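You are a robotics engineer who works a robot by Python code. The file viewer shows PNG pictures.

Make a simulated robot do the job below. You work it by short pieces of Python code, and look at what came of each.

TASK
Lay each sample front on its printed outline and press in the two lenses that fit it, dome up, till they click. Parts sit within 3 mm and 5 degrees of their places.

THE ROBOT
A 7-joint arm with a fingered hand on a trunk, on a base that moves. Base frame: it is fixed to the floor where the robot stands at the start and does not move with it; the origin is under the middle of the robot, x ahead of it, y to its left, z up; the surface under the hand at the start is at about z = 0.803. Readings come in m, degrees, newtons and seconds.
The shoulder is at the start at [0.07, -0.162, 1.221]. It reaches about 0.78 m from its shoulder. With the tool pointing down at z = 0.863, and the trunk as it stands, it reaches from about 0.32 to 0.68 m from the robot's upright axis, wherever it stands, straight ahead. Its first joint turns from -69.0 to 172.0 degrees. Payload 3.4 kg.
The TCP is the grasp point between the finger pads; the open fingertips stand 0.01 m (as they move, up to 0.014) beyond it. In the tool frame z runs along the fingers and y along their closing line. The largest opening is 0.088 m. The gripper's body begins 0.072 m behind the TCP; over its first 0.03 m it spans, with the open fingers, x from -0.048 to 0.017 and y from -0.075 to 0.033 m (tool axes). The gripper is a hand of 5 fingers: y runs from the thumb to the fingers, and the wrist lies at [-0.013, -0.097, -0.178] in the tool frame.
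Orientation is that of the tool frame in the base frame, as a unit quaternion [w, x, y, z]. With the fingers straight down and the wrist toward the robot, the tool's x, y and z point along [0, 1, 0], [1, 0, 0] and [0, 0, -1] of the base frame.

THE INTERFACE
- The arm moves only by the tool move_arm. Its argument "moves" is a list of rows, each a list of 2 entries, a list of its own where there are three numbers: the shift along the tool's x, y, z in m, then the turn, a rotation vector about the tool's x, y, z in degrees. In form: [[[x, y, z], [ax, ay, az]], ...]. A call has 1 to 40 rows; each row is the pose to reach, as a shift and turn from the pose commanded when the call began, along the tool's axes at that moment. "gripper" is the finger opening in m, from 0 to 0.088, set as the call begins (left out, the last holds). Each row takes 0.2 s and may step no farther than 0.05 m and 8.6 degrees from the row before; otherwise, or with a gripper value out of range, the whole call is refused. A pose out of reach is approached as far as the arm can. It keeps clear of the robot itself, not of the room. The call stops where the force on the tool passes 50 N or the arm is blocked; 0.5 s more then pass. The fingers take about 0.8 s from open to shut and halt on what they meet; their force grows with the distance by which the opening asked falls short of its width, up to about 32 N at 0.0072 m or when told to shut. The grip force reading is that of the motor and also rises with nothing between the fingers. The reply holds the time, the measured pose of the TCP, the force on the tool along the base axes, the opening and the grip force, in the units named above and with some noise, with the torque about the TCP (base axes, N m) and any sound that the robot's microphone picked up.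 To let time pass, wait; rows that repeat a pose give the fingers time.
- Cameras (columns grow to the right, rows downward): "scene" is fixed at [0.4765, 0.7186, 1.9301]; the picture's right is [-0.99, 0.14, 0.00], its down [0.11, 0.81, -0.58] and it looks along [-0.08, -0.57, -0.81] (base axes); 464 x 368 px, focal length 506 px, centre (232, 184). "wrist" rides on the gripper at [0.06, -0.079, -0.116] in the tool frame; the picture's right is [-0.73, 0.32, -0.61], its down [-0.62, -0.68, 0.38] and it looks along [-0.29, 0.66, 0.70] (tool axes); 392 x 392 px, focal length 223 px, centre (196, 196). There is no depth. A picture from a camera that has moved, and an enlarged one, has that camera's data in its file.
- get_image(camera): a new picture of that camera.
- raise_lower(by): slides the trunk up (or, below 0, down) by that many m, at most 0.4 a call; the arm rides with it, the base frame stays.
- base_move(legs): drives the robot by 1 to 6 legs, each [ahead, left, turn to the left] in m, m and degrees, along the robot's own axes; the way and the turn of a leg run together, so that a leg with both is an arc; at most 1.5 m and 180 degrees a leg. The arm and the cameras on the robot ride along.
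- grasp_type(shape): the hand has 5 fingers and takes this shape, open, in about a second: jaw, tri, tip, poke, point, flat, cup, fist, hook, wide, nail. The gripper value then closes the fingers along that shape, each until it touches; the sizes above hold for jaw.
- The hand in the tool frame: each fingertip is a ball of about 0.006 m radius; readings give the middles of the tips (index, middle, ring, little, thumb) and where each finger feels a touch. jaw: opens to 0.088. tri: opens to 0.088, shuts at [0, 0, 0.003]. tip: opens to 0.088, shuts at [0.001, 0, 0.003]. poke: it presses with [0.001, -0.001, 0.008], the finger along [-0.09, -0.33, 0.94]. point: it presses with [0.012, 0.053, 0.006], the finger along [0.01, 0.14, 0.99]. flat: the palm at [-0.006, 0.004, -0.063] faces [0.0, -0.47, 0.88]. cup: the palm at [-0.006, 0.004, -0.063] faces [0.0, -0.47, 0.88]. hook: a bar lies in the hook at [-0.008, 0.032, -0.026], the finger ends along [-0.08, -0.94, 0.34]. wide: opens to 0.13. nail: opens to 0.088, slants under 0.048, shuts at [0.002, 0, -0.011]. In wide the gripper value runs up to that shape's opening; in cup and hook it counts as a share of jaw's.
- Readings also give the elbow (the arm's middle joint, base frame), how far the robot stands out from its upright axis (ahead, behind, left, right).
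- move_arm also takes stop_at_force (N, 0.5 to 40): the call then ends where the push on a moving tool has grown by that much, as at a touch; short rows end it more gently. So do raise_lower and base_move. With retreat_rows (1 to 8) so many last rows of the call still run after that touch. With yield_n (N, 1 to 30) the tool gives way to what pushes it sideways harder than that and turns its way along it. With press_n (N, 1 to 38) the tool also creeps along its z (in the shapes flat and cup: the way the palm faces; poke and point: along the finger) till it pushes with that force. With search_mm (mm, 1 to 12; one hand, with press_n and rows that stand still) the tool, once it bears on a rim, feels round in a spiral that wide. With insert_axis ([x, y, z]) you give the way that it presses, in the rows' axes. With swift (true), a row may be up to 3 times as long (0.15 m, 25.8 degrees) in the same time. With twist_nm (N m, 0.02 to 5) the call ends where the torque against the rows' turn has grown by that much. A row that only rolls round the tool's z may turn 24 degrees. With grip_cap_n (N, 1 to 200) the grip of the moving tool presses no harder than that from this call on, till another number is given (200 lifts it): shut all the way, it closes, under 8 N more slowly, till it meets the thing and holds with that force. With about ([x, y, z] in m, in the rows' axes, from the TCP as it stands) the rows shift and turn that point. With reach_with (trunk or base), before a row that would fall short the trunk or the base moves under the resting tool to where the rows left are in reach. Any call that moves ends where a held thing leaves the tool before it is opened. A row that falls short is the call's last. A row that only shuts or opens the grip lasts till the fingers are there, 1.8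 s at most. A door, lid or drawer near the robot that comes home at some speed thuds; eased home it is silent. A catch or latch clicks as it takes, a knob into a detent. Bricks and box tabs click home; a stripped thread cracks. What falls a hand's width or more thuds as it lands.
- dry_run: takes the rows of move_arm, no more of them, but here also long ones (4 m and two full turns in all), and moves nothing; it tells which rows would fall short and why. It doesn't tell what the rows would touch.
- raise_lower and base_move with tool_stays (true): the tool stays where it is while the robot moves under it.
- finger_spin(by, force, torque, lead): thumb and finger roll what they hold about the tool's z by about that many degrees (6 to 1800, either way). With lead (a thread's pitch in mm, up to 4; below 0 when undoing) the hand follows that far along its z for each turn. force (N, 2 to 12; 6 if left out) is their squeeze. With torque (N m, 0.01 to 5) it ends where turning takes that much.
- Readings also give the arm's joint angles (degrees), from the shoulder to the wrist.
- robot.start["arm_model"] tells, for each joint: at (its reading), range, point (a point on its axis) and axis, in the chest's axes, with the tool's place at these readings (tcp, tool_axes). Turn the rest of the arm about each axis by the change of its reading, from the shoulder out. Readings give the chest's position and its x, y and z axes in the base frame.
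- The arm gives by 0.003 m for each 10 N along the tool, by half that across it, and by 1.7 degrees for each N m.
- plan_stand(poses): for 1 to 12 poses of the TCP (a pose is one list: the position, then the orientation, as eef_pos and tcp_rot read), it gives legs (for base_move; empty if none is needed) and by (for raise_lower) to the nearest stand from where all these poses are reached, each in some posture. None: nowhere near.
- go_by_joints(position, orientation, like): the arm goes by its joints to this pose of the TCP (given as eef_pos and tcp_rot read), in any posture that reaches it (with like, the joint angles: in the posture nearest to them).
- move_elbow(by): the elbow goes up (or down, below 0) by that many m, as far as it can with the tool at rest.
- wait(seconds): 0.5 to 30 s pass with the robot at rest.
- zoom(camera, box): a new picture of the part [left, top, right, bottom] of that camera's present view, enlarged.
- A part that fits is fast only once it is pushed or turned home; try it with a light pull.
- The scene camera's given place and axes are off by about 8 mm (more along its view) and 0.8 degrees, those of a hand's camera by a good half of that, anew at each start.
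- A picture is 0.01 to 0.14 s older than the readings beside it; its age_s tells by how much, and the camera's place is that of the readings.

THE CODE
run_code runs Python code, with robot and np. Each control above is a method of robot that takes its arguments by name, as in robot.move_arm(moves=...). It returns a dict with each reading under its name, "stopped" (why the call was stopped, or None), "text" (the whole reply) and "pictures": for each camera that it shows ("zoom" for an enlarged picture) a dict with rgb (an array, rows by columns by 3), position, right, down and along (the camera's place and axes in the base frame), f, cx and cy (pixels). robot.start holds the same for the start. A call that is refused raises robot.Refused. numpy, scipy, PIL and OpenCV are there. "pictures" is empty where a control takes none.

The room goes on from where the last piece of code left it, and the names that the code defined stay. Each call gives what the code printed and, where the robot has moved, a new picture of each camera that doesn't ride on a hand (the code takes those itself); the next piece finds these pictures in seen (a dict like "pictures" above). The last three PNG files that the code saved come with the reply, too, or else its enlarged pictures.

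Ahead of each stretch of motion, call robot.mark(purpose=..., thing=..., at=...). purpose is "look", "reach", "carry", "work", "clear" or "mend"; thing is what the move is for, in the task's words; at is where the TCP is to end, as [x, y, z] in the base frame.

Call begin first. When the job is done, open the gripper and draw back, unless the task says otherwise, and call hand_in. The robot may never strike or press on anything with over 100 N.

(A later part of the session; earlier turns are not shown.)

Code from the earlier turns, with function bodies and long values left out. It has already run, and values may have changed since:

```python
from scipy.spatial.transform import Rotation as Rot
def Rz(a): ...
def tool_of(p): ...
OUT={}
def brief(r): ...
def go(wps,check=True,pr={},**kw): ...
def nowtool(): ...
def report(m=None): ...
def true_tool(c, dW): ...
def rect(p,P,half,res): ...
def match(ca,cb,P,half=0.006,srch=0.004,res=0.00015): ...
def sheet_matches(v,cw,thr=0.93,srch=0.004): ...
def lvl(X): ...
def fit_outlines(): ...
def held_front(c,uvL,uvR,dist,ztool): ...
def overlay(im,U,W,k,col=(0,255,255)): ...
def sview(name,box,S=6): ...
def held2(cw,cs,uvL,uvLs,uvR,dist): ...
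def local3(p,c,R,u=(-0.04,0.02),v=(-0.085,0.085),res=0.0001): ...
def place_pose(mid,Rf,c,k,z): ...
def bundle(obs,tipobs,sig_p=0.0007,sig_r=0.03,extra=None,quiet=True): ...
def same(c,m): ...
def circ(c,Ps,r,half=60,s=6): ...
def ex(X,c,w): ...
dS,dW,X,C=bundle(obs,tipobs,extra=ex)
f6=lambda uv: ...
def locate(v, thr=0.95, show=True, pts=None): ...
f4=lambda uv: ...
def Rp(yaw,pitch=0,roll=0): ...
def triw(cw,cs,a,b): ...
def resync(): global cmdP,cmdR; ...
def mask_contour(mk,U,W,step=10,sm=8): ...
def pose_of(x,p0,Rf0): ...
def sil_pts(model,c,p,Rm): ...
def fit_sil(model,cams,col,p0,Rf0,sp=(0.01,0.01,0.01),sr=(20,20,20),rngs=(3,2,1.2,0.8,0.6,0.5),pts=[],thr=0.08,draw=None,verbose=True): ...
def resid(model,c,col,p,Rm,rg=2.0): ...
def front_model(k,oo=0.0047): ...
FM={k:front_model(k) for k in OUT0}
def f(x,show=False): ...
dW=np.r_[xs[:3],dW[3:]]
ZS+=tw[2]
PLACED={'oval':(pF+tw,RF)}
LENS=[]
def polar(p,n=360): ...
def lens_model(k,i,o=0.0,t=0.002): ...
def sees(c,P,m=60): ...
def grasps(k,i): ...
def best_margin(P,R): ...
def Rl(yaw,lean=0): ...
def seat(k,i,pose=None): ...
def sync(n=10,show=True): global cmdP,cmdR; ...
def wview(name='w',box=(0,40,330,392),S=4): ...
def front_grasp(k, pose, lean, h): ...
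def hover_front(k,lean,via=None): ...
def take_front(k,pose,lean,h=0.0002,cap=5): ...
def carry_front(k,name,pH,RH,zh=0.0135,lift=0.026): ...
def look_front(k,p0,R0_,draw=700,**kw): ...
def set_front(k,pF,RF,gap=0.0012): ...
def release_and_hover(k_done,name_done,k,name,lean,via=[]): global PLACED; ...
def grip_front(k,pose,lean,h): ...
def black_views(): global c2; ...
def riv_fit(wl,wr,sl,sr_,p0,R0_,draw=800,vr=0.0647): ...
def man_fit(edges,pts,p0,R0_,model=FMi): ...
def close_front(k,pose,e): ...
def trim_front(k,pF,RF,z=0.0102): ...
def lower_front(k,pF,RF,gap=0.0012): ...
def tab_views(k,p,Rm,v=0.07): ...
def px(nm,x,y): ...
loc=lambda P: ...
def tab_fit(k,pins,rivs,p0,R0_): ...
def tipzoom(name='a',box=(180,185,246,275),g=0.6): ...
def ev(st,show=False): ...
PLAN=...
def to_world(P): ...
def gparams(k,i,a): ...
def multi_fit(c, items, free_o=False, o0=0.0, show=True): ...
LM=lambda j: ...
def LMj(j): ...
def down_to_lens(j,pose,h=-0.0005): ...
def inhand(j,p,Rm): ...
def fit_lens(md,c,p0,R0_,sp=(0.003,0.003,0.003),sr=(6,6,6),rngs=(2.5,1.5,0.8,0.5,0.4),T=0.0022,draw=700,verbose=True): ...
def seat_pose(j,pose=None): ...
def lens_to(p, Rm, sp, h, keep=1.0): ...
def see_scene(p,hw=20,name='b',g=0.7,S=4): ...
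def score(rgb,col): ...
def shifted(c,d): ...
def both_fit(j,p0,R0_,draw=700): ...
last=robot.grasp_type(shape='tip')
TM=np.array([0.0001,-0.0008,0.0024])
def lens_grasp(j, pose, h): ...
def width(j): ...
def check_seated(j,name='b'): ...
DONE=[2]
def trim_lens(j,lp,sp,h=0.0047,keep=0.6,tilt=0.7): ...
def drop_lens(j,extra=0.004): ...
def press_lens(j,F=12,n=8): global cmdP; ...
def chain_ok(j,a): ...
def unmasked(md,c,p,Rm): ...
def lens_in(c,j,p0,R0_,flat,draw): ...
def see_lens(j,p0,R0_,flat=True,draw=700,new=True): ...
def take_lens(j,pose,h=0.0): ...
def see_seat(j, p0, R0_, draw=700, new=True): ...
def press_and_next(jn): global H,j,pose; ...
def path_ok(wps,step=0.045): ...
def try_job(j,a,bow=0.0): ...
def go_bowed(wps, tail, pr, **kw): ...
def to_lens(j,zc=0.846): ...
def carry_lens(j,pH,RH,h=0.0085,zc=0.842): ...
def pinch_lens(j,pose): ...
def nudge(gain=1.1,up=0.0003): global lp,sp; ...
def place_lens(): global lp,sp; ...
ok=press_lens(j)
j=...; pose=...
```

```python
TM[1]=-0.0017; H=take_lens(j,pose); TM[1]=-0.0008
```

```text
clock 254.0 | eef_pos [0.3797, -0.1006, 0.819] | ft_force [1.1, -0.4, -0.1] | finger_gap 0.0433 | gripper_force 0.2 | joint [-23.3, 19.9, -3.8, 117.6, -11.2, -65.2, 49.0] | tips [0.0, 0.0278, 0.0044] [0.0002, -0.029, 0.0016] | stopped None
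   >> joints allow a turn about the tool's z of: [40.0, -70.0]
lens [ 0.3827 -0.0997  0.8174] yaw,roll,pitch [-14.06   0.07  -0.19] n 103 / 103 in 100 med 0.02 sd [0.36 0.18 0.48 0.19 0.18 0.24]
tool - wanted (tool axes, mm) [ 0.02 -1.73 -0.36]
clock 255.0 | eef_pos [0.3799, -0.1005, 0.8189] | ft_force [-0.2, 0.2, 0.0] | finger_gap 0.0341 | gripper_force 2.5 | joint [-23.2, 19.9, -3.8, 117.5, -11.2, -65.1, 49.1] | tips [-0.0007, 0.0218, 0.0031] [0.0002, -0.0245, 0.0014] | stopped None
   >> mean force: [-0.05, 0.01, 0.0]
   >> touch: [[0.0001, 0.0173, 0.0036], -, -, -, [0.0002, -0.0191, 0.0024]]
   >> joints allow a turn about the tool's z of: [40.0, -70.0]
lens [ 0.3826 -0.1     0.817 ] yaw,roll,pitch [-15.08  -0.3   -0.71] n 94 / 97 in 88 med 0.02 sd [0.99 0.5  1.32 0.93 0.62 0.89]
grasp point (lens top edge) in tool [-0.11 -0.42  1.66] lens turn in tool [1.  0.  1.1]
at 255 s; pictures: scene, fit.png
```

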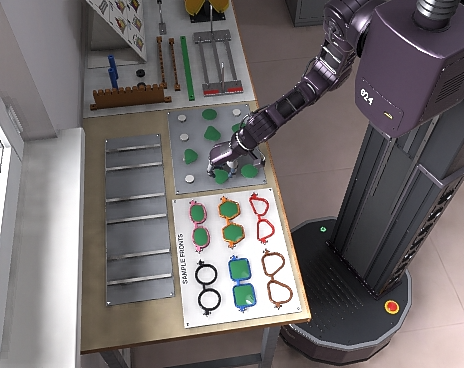

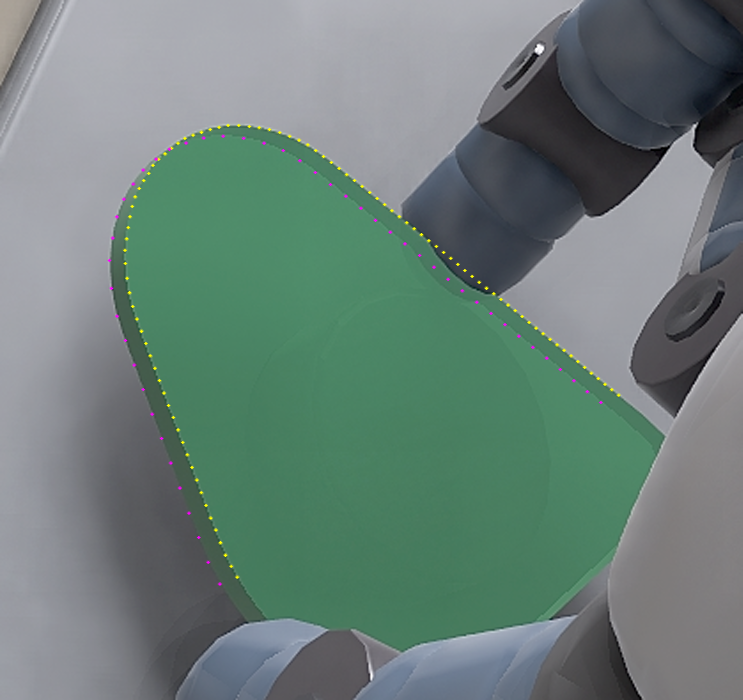

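```python
place_lens(); print(last['elbow'])
```

```text
bow 0 9 rows
clock 257.2 | eef_pos [0.2926, 0.0066, 0.8289] | ft_force [0.4, -0.2, 0.4] | finger_gap 0.0305 | gripper_force 1.9 | joint [-26.6, 12.7, -21.0, 124.7, -24.0, -67.0, 44.1] | tips [-0.0006, 0.0223, 0.0037] [-0.0013, -0.024, 0.003] | stopped None
   >> touch: [[0.0, 0.0183, 0.0039], -, -, -, [-0.0005, -0.0195, 0.0034]]
   >> joints allow a turn about the tool's z of: [10.0, -290.0]
tool by camera - cmd (mm) [-0.7171 -0.7728  1.4849] deg [0.0934 0.2259 0.2239] | reading-cmd [0.366  0.5396 1.4485] [0.0044 0.2324 0.2156]
multi: seen-known [ 0.13  0.06 -0.52] o -0.00 [328] med 0.19
lens [0.2943 0.0055 0.8262] yaw,roll,pitch [ 1.87 -1.47 -1.7 ] n 93 / 95 in 86 med 0.03 sd [1.09 0.22 1.35 1.03 0.55 0.91]
lens [0.2936 0.0057 0.827 ] yaw,roll,pitch [ 2.52 -0.73 -1.39] n 93 / 95 in 85 med 0.02 sd [0.1  0.07 0.12 0.9  0.19 0.79]
  lens - seat (mm) wrist  [-0.26 -1.25  8.96] turn [ 1.7 -1.5 -1.7]
  lens - seat (mm) scene  [-0.85 -1.02 10.  ] turn [ 2.9 -0.4 -1.4]
  lens - seat (mm) MERGED [-0.87 -1.08  9.78] turn [ 2.3 -0.7 -1.4]
grasp point (lens top edge) in tool [-0.47 -0.46  2.44] lens turn in tool [-0.5 -1.  -1. ]
clock 258.0 | eef_pos [0.2921, 0.0058, 0.8243] | ft_force [0.6, -0.9, -0.9] | finger_gap 0.0309 | gripper_force 2.2 | joint [-26.6, 11.1, -20.4, 123.5, -25.0, -67.1, 45.5] | tips [-0.0006, 0.0223, 0.0037] [-0.0013, -0.024, 0.003] | stopped None
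   >> touch: [[-0.0001, 0.0181, 0.0041], -, -, -, [-0.0008, -0.0189, 0.003]]
   >> joints allow a turn about the tool's z of: [10.0, -300.0]
tool by camera - cmd (mm) [-0.5037  0.1407  1.3558] deg [0.0849 0.1778 0.0115] | reading-cmd [-0.801  -1.2125  1.1282] [ 0.1098  0.2672 -0.0637]
multi: seen-known [ 0.63  1.53 -0.32] o -0.00 [326] med 0.18
lens [0.2942 0.006  0.8222] yaw,roll,pitch [-0.34 -0.76 -0.92] n 91 / 94 in 85 med 0.02 sd [1.07 0.26 1.37 1.03 0.56 0.9 ]
lens [0.2938 0.0061 0.8227] yaw,roll,pitch [ 0.06 -0.31 -0.7 ] n 93 / 96 in 86 med 0.02 sd [0.1  0.07 0.12 0.91 0.2  0.78]
  lens - seat (mm) wrist  [-0.35 -0.82  4.88] turn [-0.5 -0.8 -0.9]
  lens - seat (mm) scene  [-0.72 -0.96  5.49] turn [-0.3 -0.7 -0.9]
  lens - seat (mm) MERGED [-0.72 -0.81  5.5 ] turn [-0.1 -0.3 -0.7]
grasp point (lens top edge) in tool [-0.48 -0.69  2.08] lens turn in tool [-0.4 -0.8 -1.1]
[0.0255, -0.2126, 1.0056]
at 258 s; pictures: scene, fit.png
```

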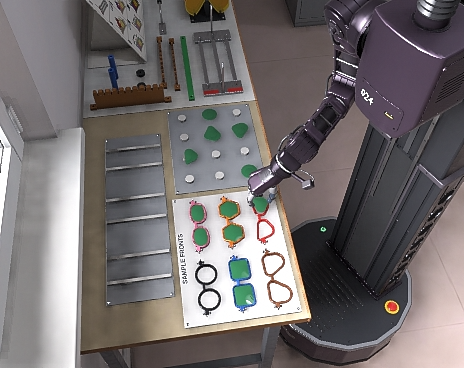

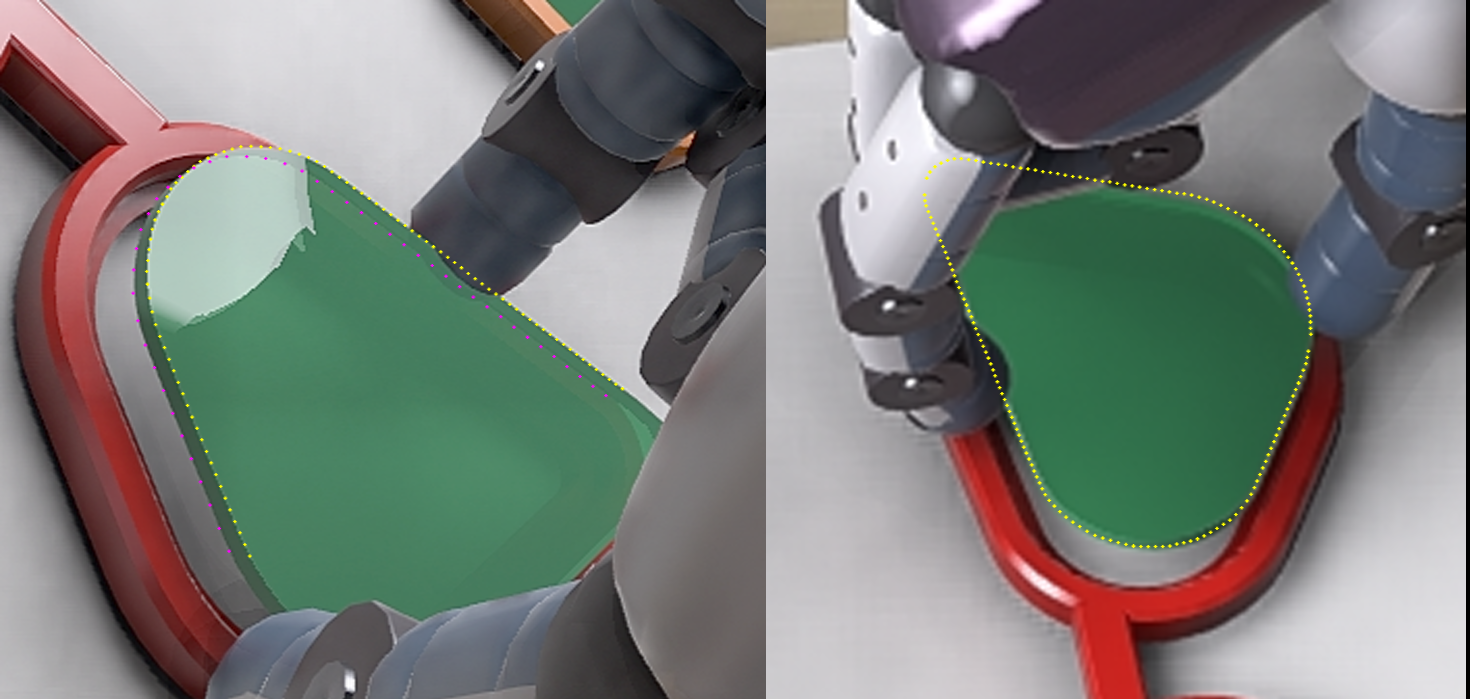

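```python
import inspect
nudge()
print(last.get('touch'), last['finger_gap'], last['ft_force'])
```

```text
clock 258.6 | eef_pos [0.2938, 0.0079, 0.8254] | ft_force [0.4, 0.2, -0.1] | finger_gap 0.0319 | gripper_force 2.4 | joint [-26.2, 11.1, -20.4, 123.5, -24.8, -67.5, 45.3] | tips [-0.0006, 0.0223, 0.0037] [0.0001, -0.0238, 0.0015] | stopped None
   >> touch: [[0.0, 0.0187, 0.0036], -, -, -, [0.0004, -0.0196, 0.0029]]
   >> joints allow a turn about the tool's z of: [10.0, -300.0]
multi: seen-known [1.3  1.18 0.59] o -0.00 [327] med 0.14
lens [0.2957 0.0074 0.8234] yaw,roll,pitch [-1.43 -0.8   0.29] n 94 / 96 in 87 med 0.02 sd [1.06 0.26 1.35 1.02 0.54 0.89]
lens [0.2954 0.0075 0.8238] yaw,roll,pitch [-1.29 -0.66  0.47] n 93 / 96 in 87 med 0.02 sd [0.1  0.06 0.12 0.91 0.21 0.8 ]
  lens - seat (mm) wrist  [1.17 0.58 6.14] turn [-1.6 -0.8  0.3]
  lens - seat (mm) scene  [0.88 0.38 6.66] turn [-0.9 -0.8  0.3]
  lens - seat (mm) MERGED [0.88 0.54 6.67] turn [-1.5 -0.7  0.5]
grasp point (lens top edge) in tool [-0.3  -0.52  1.81] lens turn in tool [ 0.8 -1.1  0.2]
[[0.0, 0.0187, 0.0036], None, None, None, [0.0004, -0.0196, 0.0029]] 0.0319 [0.4, 0.2, -0.1]
at 259 s; pictures: scene, fit.png
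```

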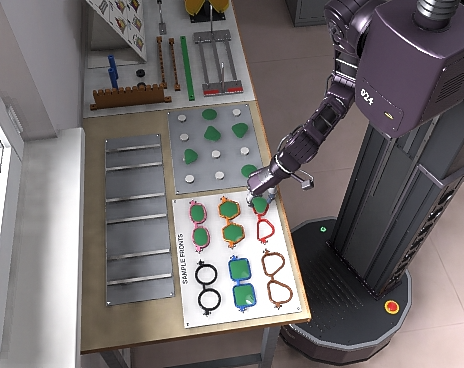

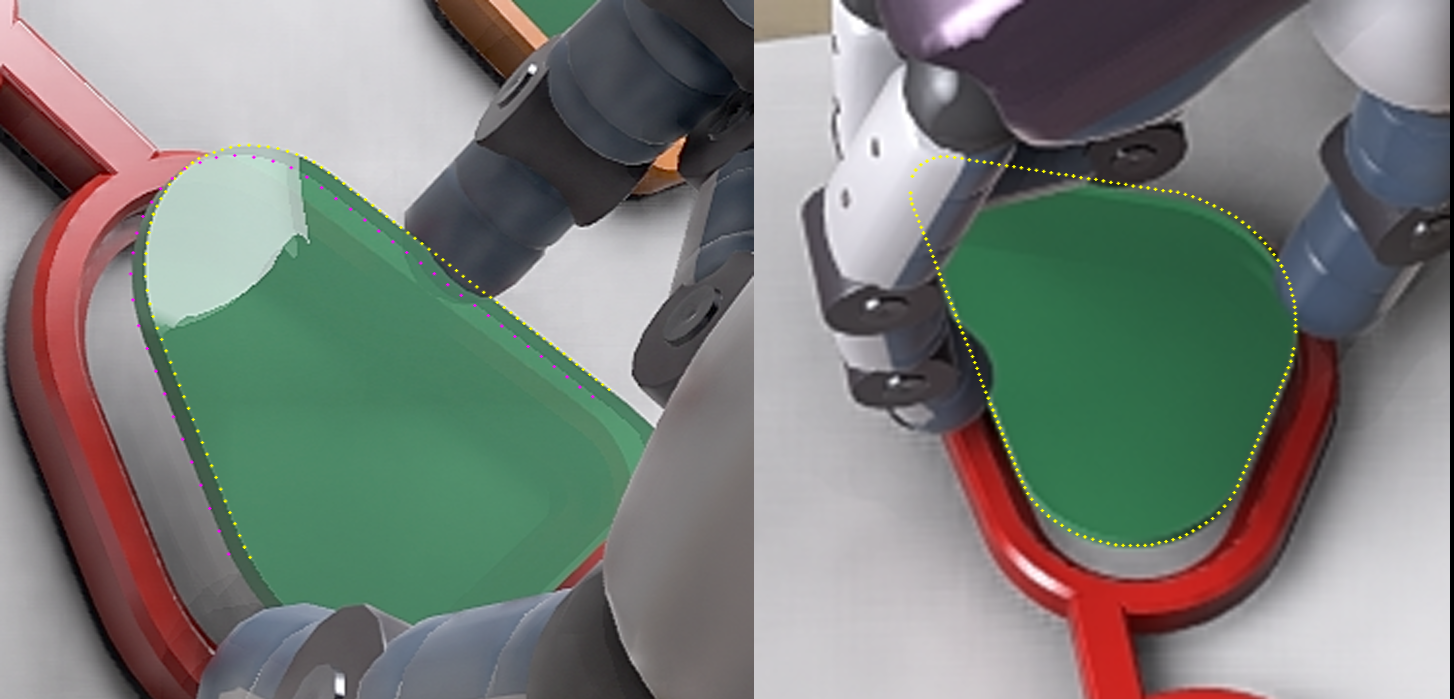

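```python
nudge(gain=0.65,up=-0.0004)
print(last.get('touch'), last['finger_gap'], last['ft_force'])
```

```text
clock 259.2 | eef_pos [0.2937, 0.0084, 0.8235] | ft_force [0.0, -0.4, -0.3] | finger_gap 0.0319 | gripper_force 1.8 | joint [-26.3, 11.9, -20.7, 123.5, -23.9, -66.7, 44.6] | tips [-0.0006, 0.0223, 0.0037] [0.0001, -0.0238, 0.0015] | stopped None
   >> touch: [[-0.0002, 0.0178, 0.0043], -, -, -, [-0.0006, -0.0191, 0.0024]]
   >> joints allow a turn about the tool's z of: [10.0, -300.0]
multi: seen-known [-0.18  0.88 -0.69] o -0.00 [321] med 0.19
lens [0.2943 0.0075 0.823 ] yaw,roll,pitch [ 0.16 -0.57  0.54] n 92 / 95 in 83 med 0.02 sd [1.07 0.23 1.36 1.06 0.53 0.92]
lens [0.2945 0.0075 0.8228] yaw,roll,pitch [ 0.24 -0.47  0.43] n 93 / 96 in 84 med 0.02 sd [0.1  0.06 0.12 0.93 0.2  0.81]
  lens - seat (mm) wrist  [-0.24  0.77  5.74] turn [-0.  -0.6  0.5]
  lens - seat (mm) scene  [-0.02  0.46  5.61] turn [ 0.4 -0.6  0.5]
  lens - seat (mm) MERGED [-0.04  0.55  5.61] turn [ 0.  -0.5  0.4]
grasp point (lens top edge) in tool [-0.36 -0.5   1.87] lens turn in tool [ 0.7 -1.1  0.3]
[[-0.0002, 0.0178, 0.0043], None, None, None, [-0.0006, -0.0191, 0.0024]] 0.0319 [0.0, -0.4, -0.3]
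at 259 s; pictures: scene, fit.png
```

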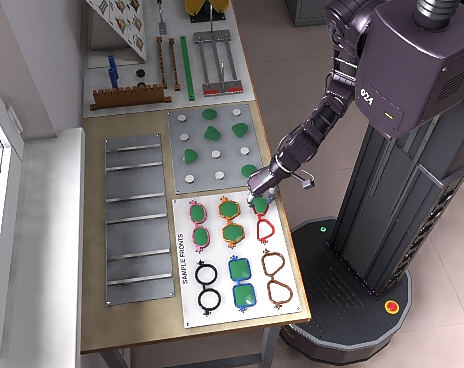

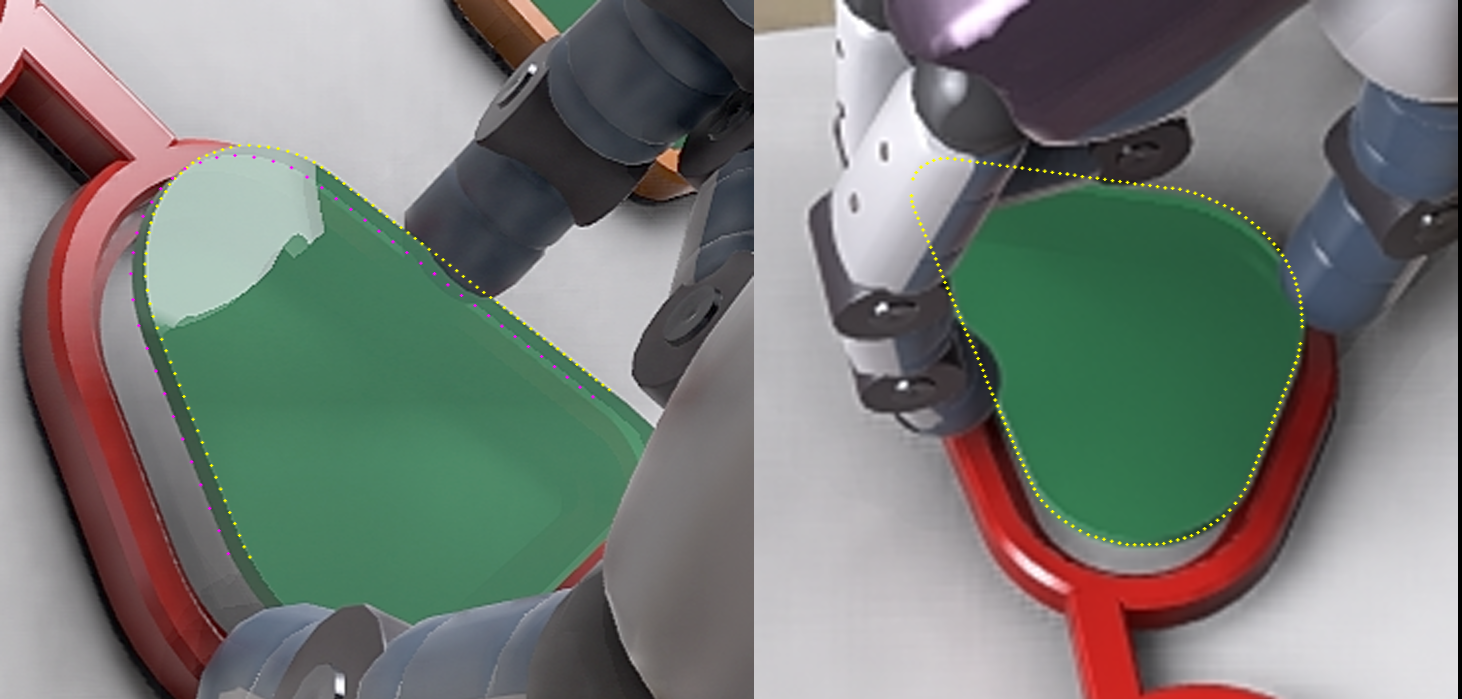

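```python
lp,sp=drop_lens(j)
print(last.get('touch'), last['finger_gap'], last['ft_force'])
```

```text
clock 260.6 | eef_pos [0.2941, 0.0085, 0.8234] | ft_force [-0.6, 1.4, -0.4] | finger_gap 0.0391 | gripper_force 0.1 | joint [-26.2, 11.9, -20.6, 123.5, -23.8, -66.7, 44.6] | tips [0.0004, 0.0262, 0.0033] [-0.0007, -0.0274, 0.0025] | stopped None
   >> mean force: [0.0, -0.05, 0.02]
   >> joints allow a turn about the tool's z of: [10.0, -300.0]
multi: seen-known [-0.53  0.63 -0.56] o -0.00 [351] med 0.16
lens [0.2949 0.0074 0.8147] yaw,roll,pitch [ 0.36  1.4  -0.12] n 103 / 105 in 94 med 0.02 sd [0.92 0.22 1.23 1.05 0.51 0.82]
lens [0.2945 0.0076 0.8153] yaw,roll,pitch [0.42 1.49 0.15] n 105 / 112 in 94 med 0.03 sd [0.1  0.08 0.12 0.86 0.19 0.7 ]
  lens - seat (mm) wrist  [ 0.37  0.67 -2.58] turn [ 0.2  1.4 -0.1]
  lens - seat (mm) scene  [ 0.17 -0.21 -1.71] turn [-0.4  1.4 -0.1]
  lens - seat (mm) MERGED [ 0.13  0.24 -1.69] turn [0.2 1.5 0.2]
grasp point (lens top edge) in tool [-0.99 -1.05  9.07] lens turn in tool [0.2 0.8 0. ]
None 0.0391 [-0.6, 1.4, -0.4]
at 261 s; pictures: scene, fit.png
```

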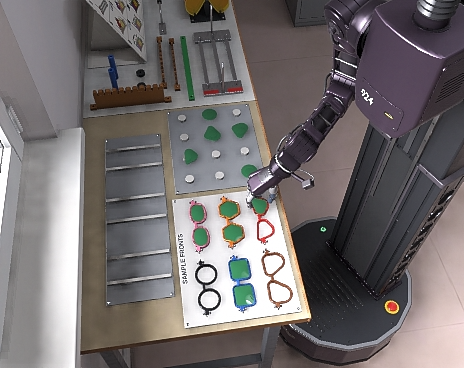

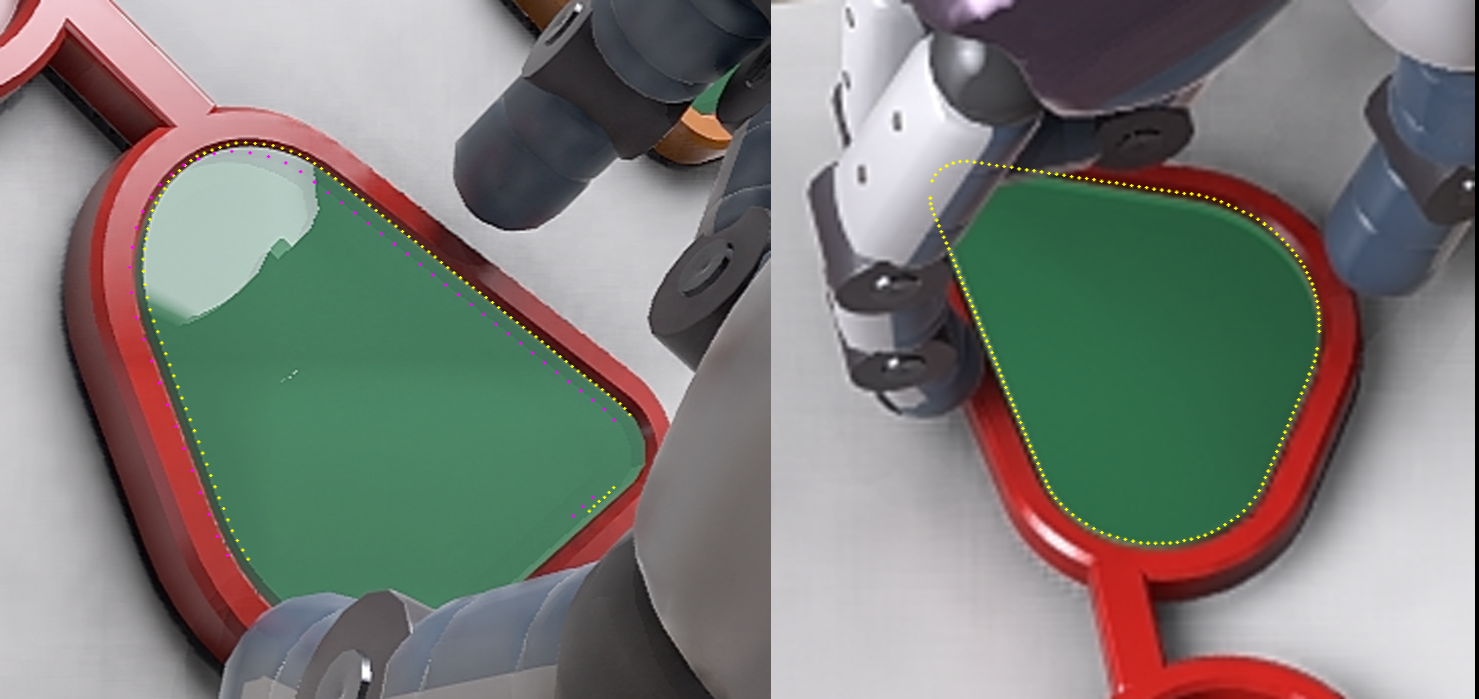

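```python
for jj in (3,10,6,4,8):
    print(jj,PLAN[jj],np.round(LENS[jj]['p'],4),round(LENS[jj]['yaw'],1),'width',round(width(jj),4), 'seat',np.round(seat_pose(jj)[0],4), try_job(jj,PLAN[jj][2]))
```

```text
3 ('cat', 0, 105) [ 0.4574 -0.1815  0.8168] 10.0 width 0.0451 seat [0.2943 0.0786 0.8151] (18, 'every row is in reach')
10 ('round', 0, 25) [ 0.3025 -0.106   0.8168] -0.0 width 0.0444 seat [0.4556 0.2447 0.8151] (18, 'every row is in reach')
6 ('round', 1, 15) [ 0.3853 -0.331   0.8168] 0.0 width 0.0444 seat [0.4557 0.1807 0.8151] (24, 'every row is in reach')
4 ('avi', 0, 58) [ 0.3868 -0.2536  0.8168] -24.7 width 0.0452 seat [0.2915 0.251  0.8151] (24, 'every row is in reach')
8 ('avi', 1, 124) [ 0.3043 -0.2586  0.8168] 18.2 width 0.0451 seat [0.2918 0.1744 0.8151] (20, 'every row is in reach')
at 261 s; pictures: scene
```

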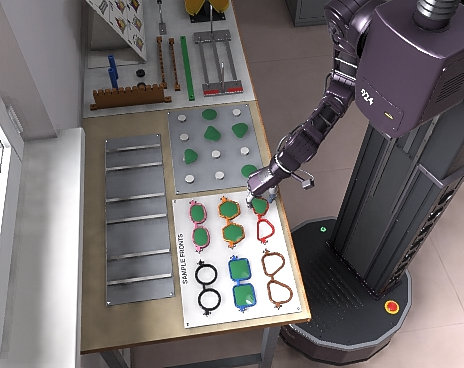

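```python
press_and_next(10)
print(H is not None, last.get('touch'), last['finger_gap'])
```

```text
clock 261.2 | eef_pos [0.297, 0.0083, 0.8279] | ft_force [0.0, 0.3, 0.2] | finger_gap 0.0391 | gripper_force 0.1 | joint [-25.7, 12.0, -20.4, 124.1, -23.2, -67.7, 44.1] | tips [0.0004, 0.0262, 0.0033] [-0.0007, -0.0274, 0.0025] | stopped None
   >> joints allow a turn about the tool's z of: [10.0, -300.0]
clock 264.3 | eef_pos [0.2948, 0.0085, 0.8239] | ft_force [-3.1, -1.5, 13.5] | finger_gap 0.0035 | gripper_force 0.0 | joint [-25.6, 12.0, -20.2, 123.0, -23.0, -66.6, 44.3] | tips [0.001, 0.0063, 0.0041] [0.0001, -0.0093, 0.0015] | stopped None
   >> mean force: [-3.31, -0.79, 12.84]
   >> touch: [[0.0027, 0.0089, 0.0107], -, -, -, [0.0026, -0.0119, 0.0098]]
   >> joints allow a turn about the tool's z of: [10.0, -300.0]
   >> heard: snap
SNAPPED
clock 265.2 | eef_pos [0.2968, 0.0066, 0.8359] | ft_force [-0.3, 0.3, 0.5] | finger_gap 0.0112 | gripper_force 0.0 | joint [-25.8, 11.9, -20.2, 125.8, -22.9, -69.0, 43.2] | tips [0.0004, 0.0122, 0.0045] [-0.0003, -0.0117, 0.0022] | stopped None
   >> joints allow a turn about the tool's z of: [10.0, -300.0]
sync: change [ 0.3968  0.6365 -1.3205] [0.1848 0.4961 0.0553] reading-cmd [ 0.2236 -1.2858  0.3205] rms 0.90
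bow 0 7 rows
clock 267.1 | eef_pos [0.3053, -0.1066, 0.8316] | ft_force [0.5, -0.3, 0.4] | finger_gap 0.0531 | gripper_force 0.0 | joint [-40.7, 38.0, -7.4, 126.6, -0.8, -45.3, 39.2] | tips [0.0001, 0.0329, 0.0043] [0.0012, -0.0328, 0.0019] | stopped None
   >> joints allow a turn about the tool's z of: [50.0, -50.0]
sync: change [ 0.5414 -0.4549 -0.0305] [-0.2859 -0.3107  0.1981] reading-cmd [1.3172 0.0793 0.0144] rms 0.89
tool by camera - cmd (mm) [-1.4122  0.2823 -0.9385] deg [ 0.3922  0.3061 -0.2618] | reading-cmd [1.3172 0.0793 0.0144] [ 0.4376  0.2991 -0.1915]
lens [ 0.3017 -0.1054  0.8161] yaw,roll,pitch [-1.19  0.1  -0.11] n 128 / 128 in 127 med 0.02 sd [0.14 0.03 0.18 0.14 0.13 1.39]
seen-known [-0.7829  0.5559 -0.6662] elbow [0.0554, -0.3491, 1.0887]
scene: front off [0.72 0.55] lens off seat (as if level with the rim top) [0.53 1.07] yaw -0.0
clock 268.2 | eef_pos [0.3048, -0.1054, 0.8186] | ft_force [0.3, -0.6, 0.0] | finger_gap 0.0531 | gripper_force 0.1 | joint [-39.5, 36.6, -8.7, 123.8, -2.9, -44.1, 40.4] | tips [0.0001, 0.0329, 0.0043] [0.0012, -0.0328, 0.0019] | stopped None
   >> joints allow a turn about the tool's z of: [50.0, -50.0]
lens [ 0.3022 -0.1061  0.8162] yaw,roll,pitch [-1.16  0.11 -0.15] n 110 / 110 in 109 med 0.02 sd [0.24 0.03 0.28 0.14 0.17 1.52]
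tool - wanted (tool axes, mm) [-0.15  0.31 -0.4 ]
clock 269.3 | eef_pos [0.3047, -0.1056, 0.8187] | ft_force [-0.6, 0.1, 0.1] | finger_gap 0.0416 | gripper_force 2.1 | joint [-39.6, 36.6, -8.7, 123.8, -2.8, -44.1, 40.4] | tips [0.0001, 0.028, 0.0038] [-0.0001, -0.0276, 0.0032] | stopped None
   >> mean force: [-0.03, 0.11, 0.06]
   >> touch: [[0.0003, 0.0226, 0.0042], -, -, -, [0.0002, -0.0221, 0.0024]]
   >> joints allow a turn about the tool's z of: [50.0, -50.0]
lens [ 0.3038 -0.1057  0.8162] yaw,roll,pitch [-1.71  0.14 -0.37] n 104 / 105 in 96 med 0.02 sd [0.5  0.03 0.56 0.23 0.34 1.57]
grasp point (lens top edge) in tool [0.25 0.46 1.74] lens turn in tool [1.3 0.  0.6]
True [[0.0003, 0.0226, 0.0042], None, None, None, [0.0002, -0.0221, 0.0024]] 0.0416
at 269 s; pictures: scene, b.png, fit.png
```

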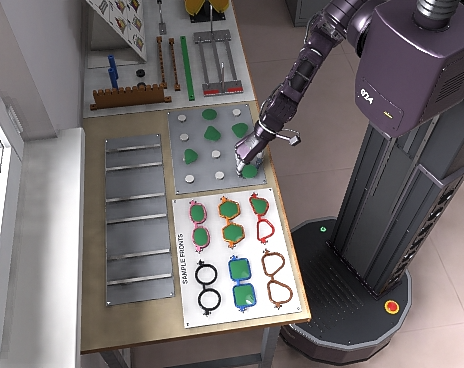

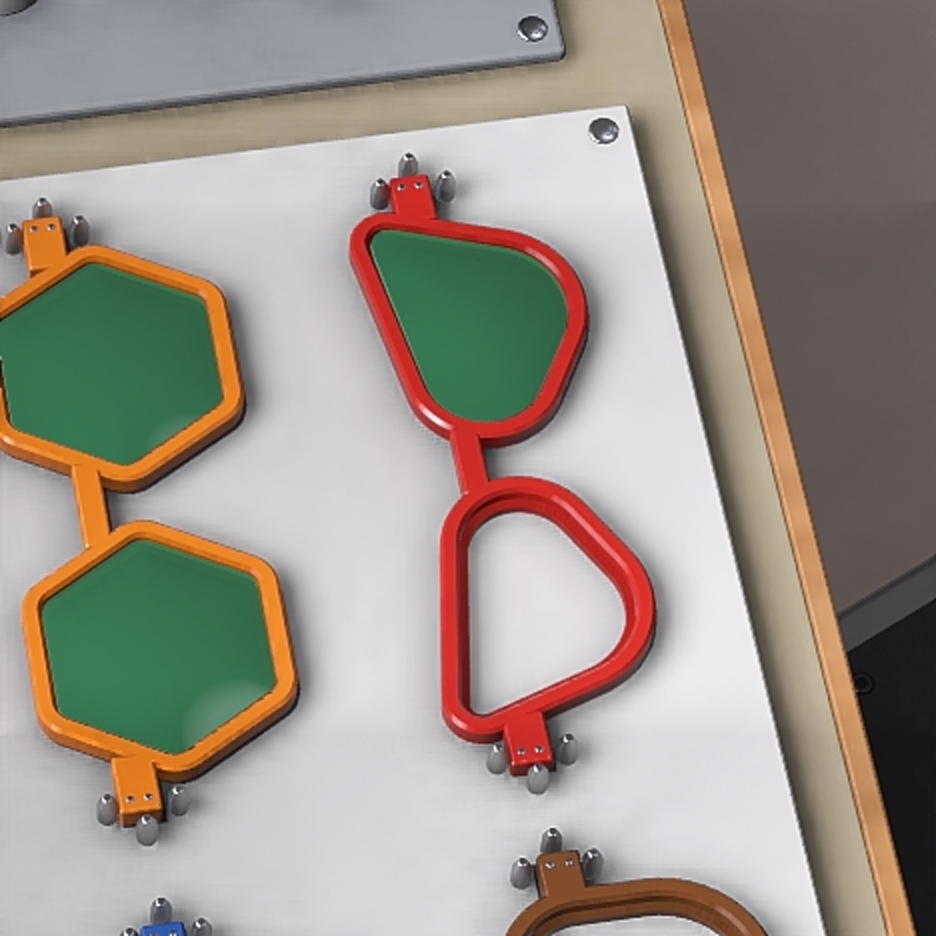

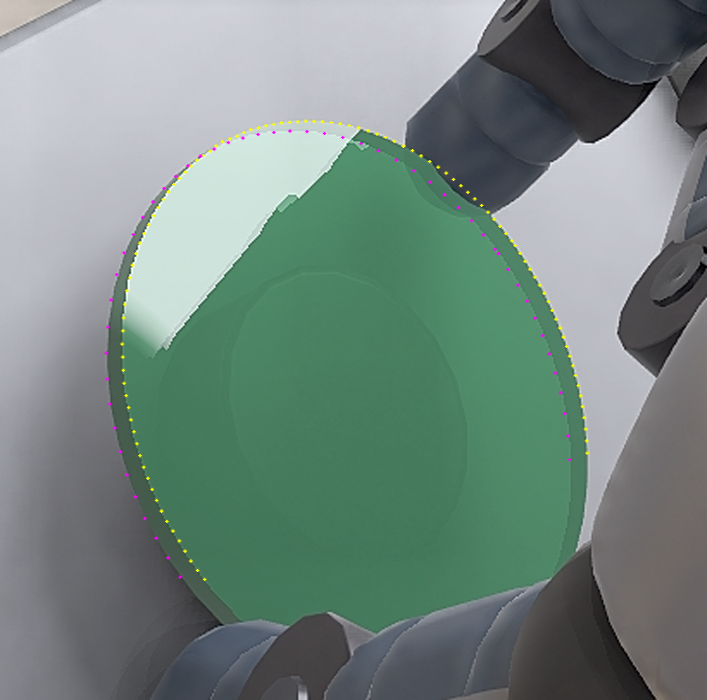

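```python
k='round'
see_scene(np.r_[OUT[k][0],ZS],hw=39,name='b',g=0.9,S=2)
pp=fit_sil(FM[k],[C['s1']],k,*PLACED[k],sp=(0.001,0.001,0.00005),sr=(0.05,0.05,0.5),rngs=(1.5,1,0.7,0.5),draw=900)
print(PLACED[k][0],pp[0],OUT[k]); print(Rot.from_matrix(PLACED[k][1]).as_euler('ZXY',degrees=True),Rot.from_matrix(pp[1]).as_euler('ZXY',degrees=True))
```

```text
fit [0.4646 0.2127 0.8156] yaw,roll,pitch [ 0.05 -0.09 -0.05] n [467] in 199 med 0.28 sd [0.04 0.05 0.05 0.05 0.05 0.07]
[0.4646 0.2127 0.8156] [0.4646 0.2127 0.8156] (array([0.4646, 0.2129]), np.float64(0.1747863702386483))
[ 0.0494 -0.0725 -0.0367] [ 0.0518 -0.0905 -0.0463]
at 269 s; pictures: b.png, fit.png
```

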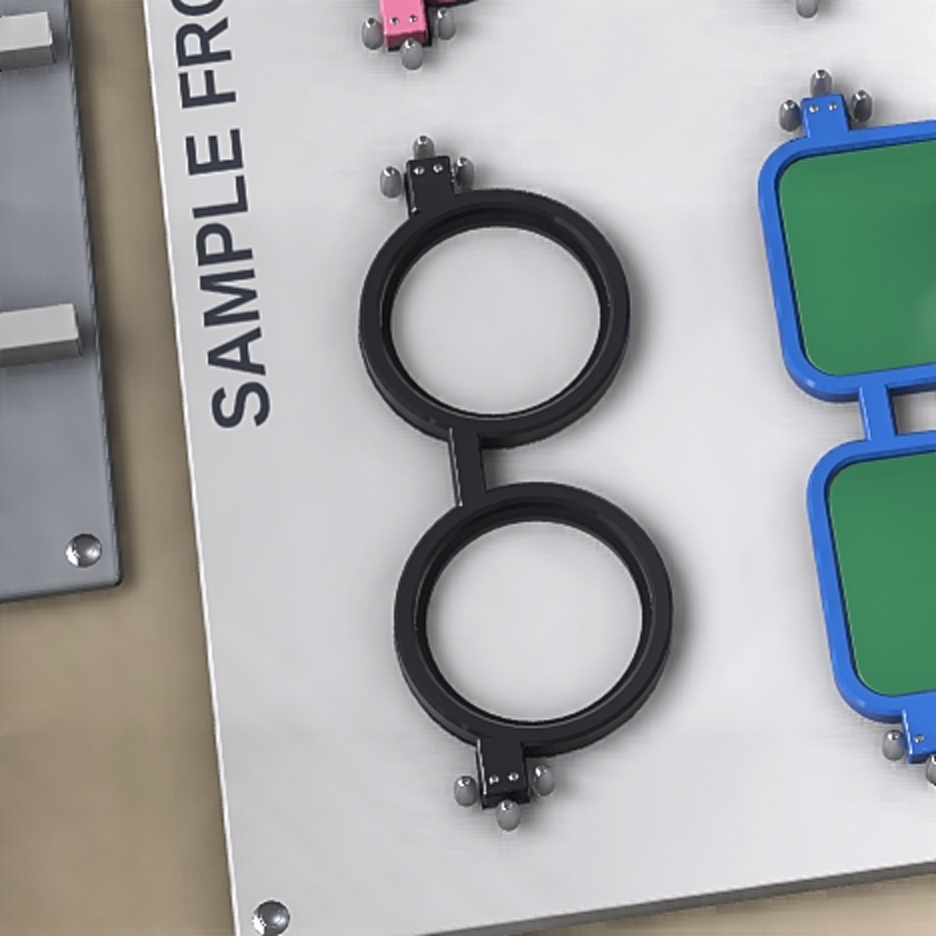

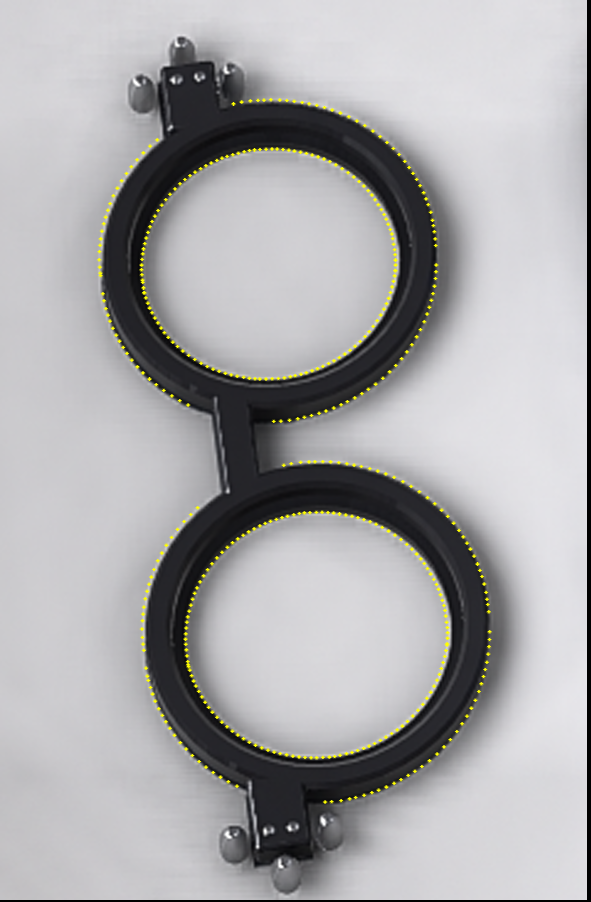

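```python
lp,sp=carry_lens(j,*H)
print(last.get('touch'), last['finger_gap'], last['ft_force'])
```

```text
bow 0 15 rows
clock 273.4 | eef_pos [0.4558, 0.2453, 0.8287] | ft_force [0.4, -0.3, -0.5] | finger_gap 0.0416 | gripper_force 2.3 | joint [25.7, -1.4, -36.8, 69.8, -9.6, -60.7, 40.5] | tips [0.0003, 0.0267, 0.0027] [-0.0001, -0.0276, 0.0032] | stopped None
   >> touch: [[0.0, 0.0232, 0.0034], -, -, -, [0.0004, -0.0227, 0.0031]]
   >> joints allow a turn about the tool's z of: [20.0, -90.0]
tool by camera - cmd (mm) [-0.1194  0.8409  0.8486] deg [ 0.3692  0.2113 -0.3644] | reading-cmd [0.307  1.5179 1.1724] [ 0.1848  0.1967 -0.2938]
multi: seen-known [ 0.35  0.02 -0.81] o -0.00 [99, 241, 0] med 0.15
lens [0.455  0.2451 0.827 ] yaw,roll,pitch [-2.63  1.11 -2.11] n 99 / 103 in 91 med 0.03 sd [0.53 0.04 0.61 0.26 0.39 1.58]
lens [0.4549 0.2451 0.8271] yaw,roll,pitch [-3.75  1.13 -2.05] n 100 / 103 in 92 med 0.02 sd [0.1  0.03 0.11 0.24 0.14 1.51]
  lens - seat (mm) wrist  [-0.66  0.4   9.69] turn [-2.7  1.1 -2.1]
  lens - seat (mm) scene  [-0.75  0.48  9.74] turn [-2.3  1.1 -2.1]
  lens - seat (mm) MERGED [-0.74  0.45  9.75] turn [-3.8  1.1 -2. ]
grasp point (lens top edge) in tool [0.02 0.01 2.15] lens turn in tool [-1.1 -0.4  4. ]
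[[0.0, 0.0232, 0.0034], None, None, None, [0.0004, -0.0227, 0.0031]] 0.0416 [0.4, -0.3, -0.5]
at 273 s; pictures: scene, fit.png
```

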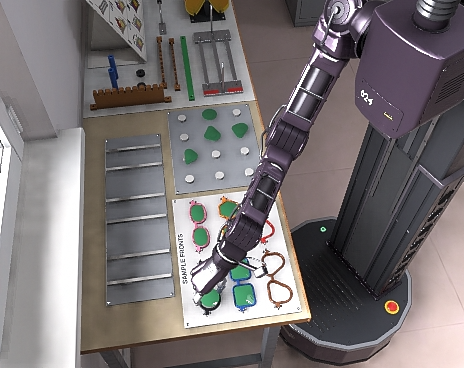

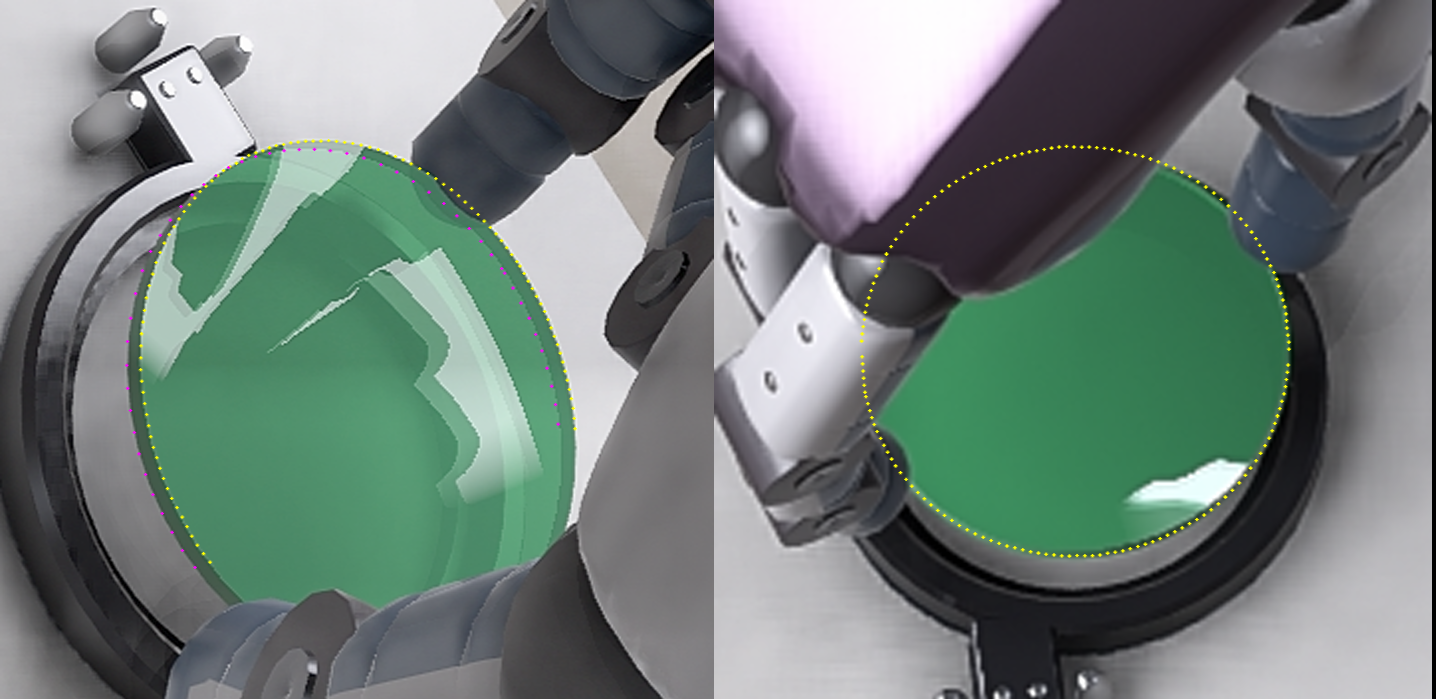

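```python
def unyaw(lp,sp):
    e=Rot.from_matrix(lp[1]@sp[1].T).as_euler('ZXY',degrees=True); Rm=lp[1]@Rz(-e[0]); return lp[0],Rm
lp=unyaw(lp,sp); print(Rot.from_matrix(lp[1]@sp[1].T).as_euler('ZXY',degrees=True))
P,R=true_tool(C['w'],dW); zt=(R.T@(lp[0]-P))[2]; print(zt)
lp,sp=trim_lens(j,lp,sp,h=0.0074-zt,tilt=0.4,keep=0.75)
print(last.get('touch'), last['finger_gap'], last['ft_force'])
```

```text
[-0.0019  0.9967 -2.1162]
0.002149739948113758
clock 274.2 | eef_pos [0.457, 0.2427, 0.8249] | ft_force [0.5, 0.5, 0.1] | finger_gap 0.0416 | gripper_force 2.2 | joint [26.2, -1.6, -36.6, 68.4, -9.0, -60.3, 40.2] | tips [0.0003, 0.0267, 0.0027] [-0.0001, -0.0276, 0.0032] | stopped None
   >> touch: [[0.0002, 0.0222, 0.003], -, -, -, [0.0003, -0.0218, 0.0043]]
   >> joints allow a turn about the tool's z of: [20.0, -80.0]
tool by camera - cmd (mm) [ 1.5801 -1.0897  0.7208] deg [ 0.2717 -0.0727 -0.4215] | reading-cmd [ 0.8541 -0.8477  1.4502] [ 0.2796 -0.0547 -0.3008]
multi: seen-known [ 1.41 -0.86 -0.41] o -0.00 [96, 237, 0] med 0.17
lens [0.456  0.2438 0.8226] yaw,roll,pitch [-2.08  0.63 -1.43] n 99 / 103 in 88 med 0.03 sd [0.54 0.04 0.63 0.27 0.4  1.69]
lens [0.4562 0.2438 0.8225] yaw,roll,pitch [-3.21  0.59 -1.53] n 100 / 104 in 89 med 0.03 sd [0.1  0.04 0.11 0.24 0.14 1.64]
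  lens - seat (mm) wrist  [ 0.4  -0.9   5.34] turn [-2.1  0.6 -1.4]
  lens - seat (mm) scene  [ 0.56 -0.88  5.14] turn [-2.4  0.6 -1.4]
  lens - seat (mm) MERGED [ 0.56 -0.9   5.14] turn [-3.3  0.6 -1.5]
grasp point (lens top edge) in tool [-0.03  0.02  2.13] lens turn in tool [-1.1 -0.4  3.4]
[[0.0002, 0.0222, 0.003], None, None, None, [0.0003, -0.0218, 0.0043]] 0.0416 [0.5, 0.5, 0.1]
at 274 s; pictures: scene, fit.png
```

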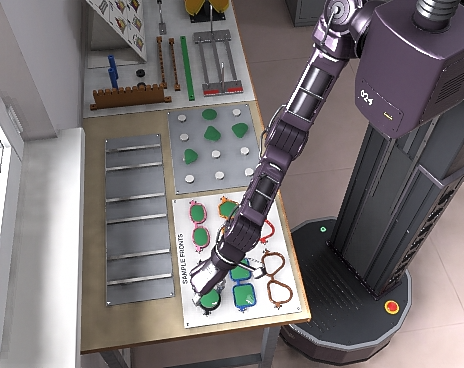

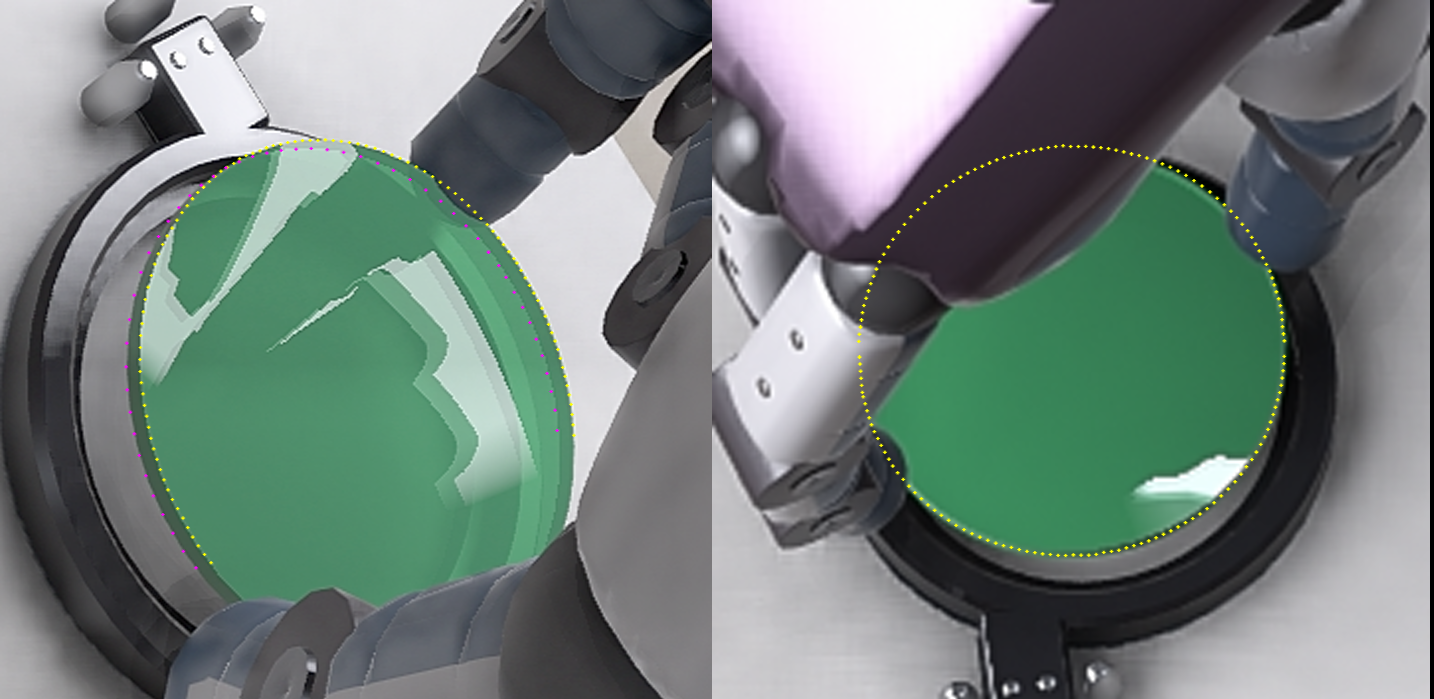

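```python
lp=unyaw(lp,sp); nudge(gain=0.7,up=0.0002)
print(last.get('touch'), last['finger_gap'], last['ft_force'])
```

```text
clock 274.8 | eef_pos [0.4577, 0.2442, 0.8231] | ft_force [0.2, 0.3, 0.0] | finger_gap 0.0416 | gripper_force 2.0 | joint [26.2, -1.7, -36.6, 68.2, -9.1, -60.2, 40.3] | tips [0.0003, 0.0267, 0.0027] [-0.0001, -0.0276, 0.0032] | stopped None
   >> touch: [[-0.0003, 0.0235, 0.0034], -, -, -, [-0.0002, -0.0221, 0.0042]]
   >> joints allow a turn about the tool's z of: [20.0, -80.0]
multi: seen-known [ 0.43 -0.58  0.23] o -0.00 [96, 239, 0] med 0.17
lens [0.4554 0.2443 0.8223] yaw,roll,pitch [-2.74  0.66 -1.33] n 99 / 103 in 87 med 0.03 sd [0.53 0.04 0.62 0.27 0.39 1.58]
lens [0.4556 0.2443 0.822 ] yaw,roll,pitch [-3.17  0.63 -1.48] n 100 / 103 in 90 med 0.03 sd [0.1  0.04 0.11 0.25 0.14 1.6 ]
  lens - seat (mm) wrist  [-0.19 -0.36  4.97] turn [-2.8  0.7 -1.3]
  lens - seat (mm) scene  [ 0.03 -0.35  4.73] turn [-3.   0.7 -1.3]
  lens - seat (mm) MERGED [ 0.02 -0.37  4.72] turn [-3.2  0.6 -1.5]
grasp point (lens top edge) in tool [ 0.   -0.02  2.07] lens turn in tool [-1.1 -0.3  3.4]
[[-0.0003, 0.0235, 0.0034], None, None, None, [-0.0002, -0.0221, 0.0042]] 0.0416 [0.2, 0.3, 0.0]
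at 275 s; pictures: scene, fit.png
```

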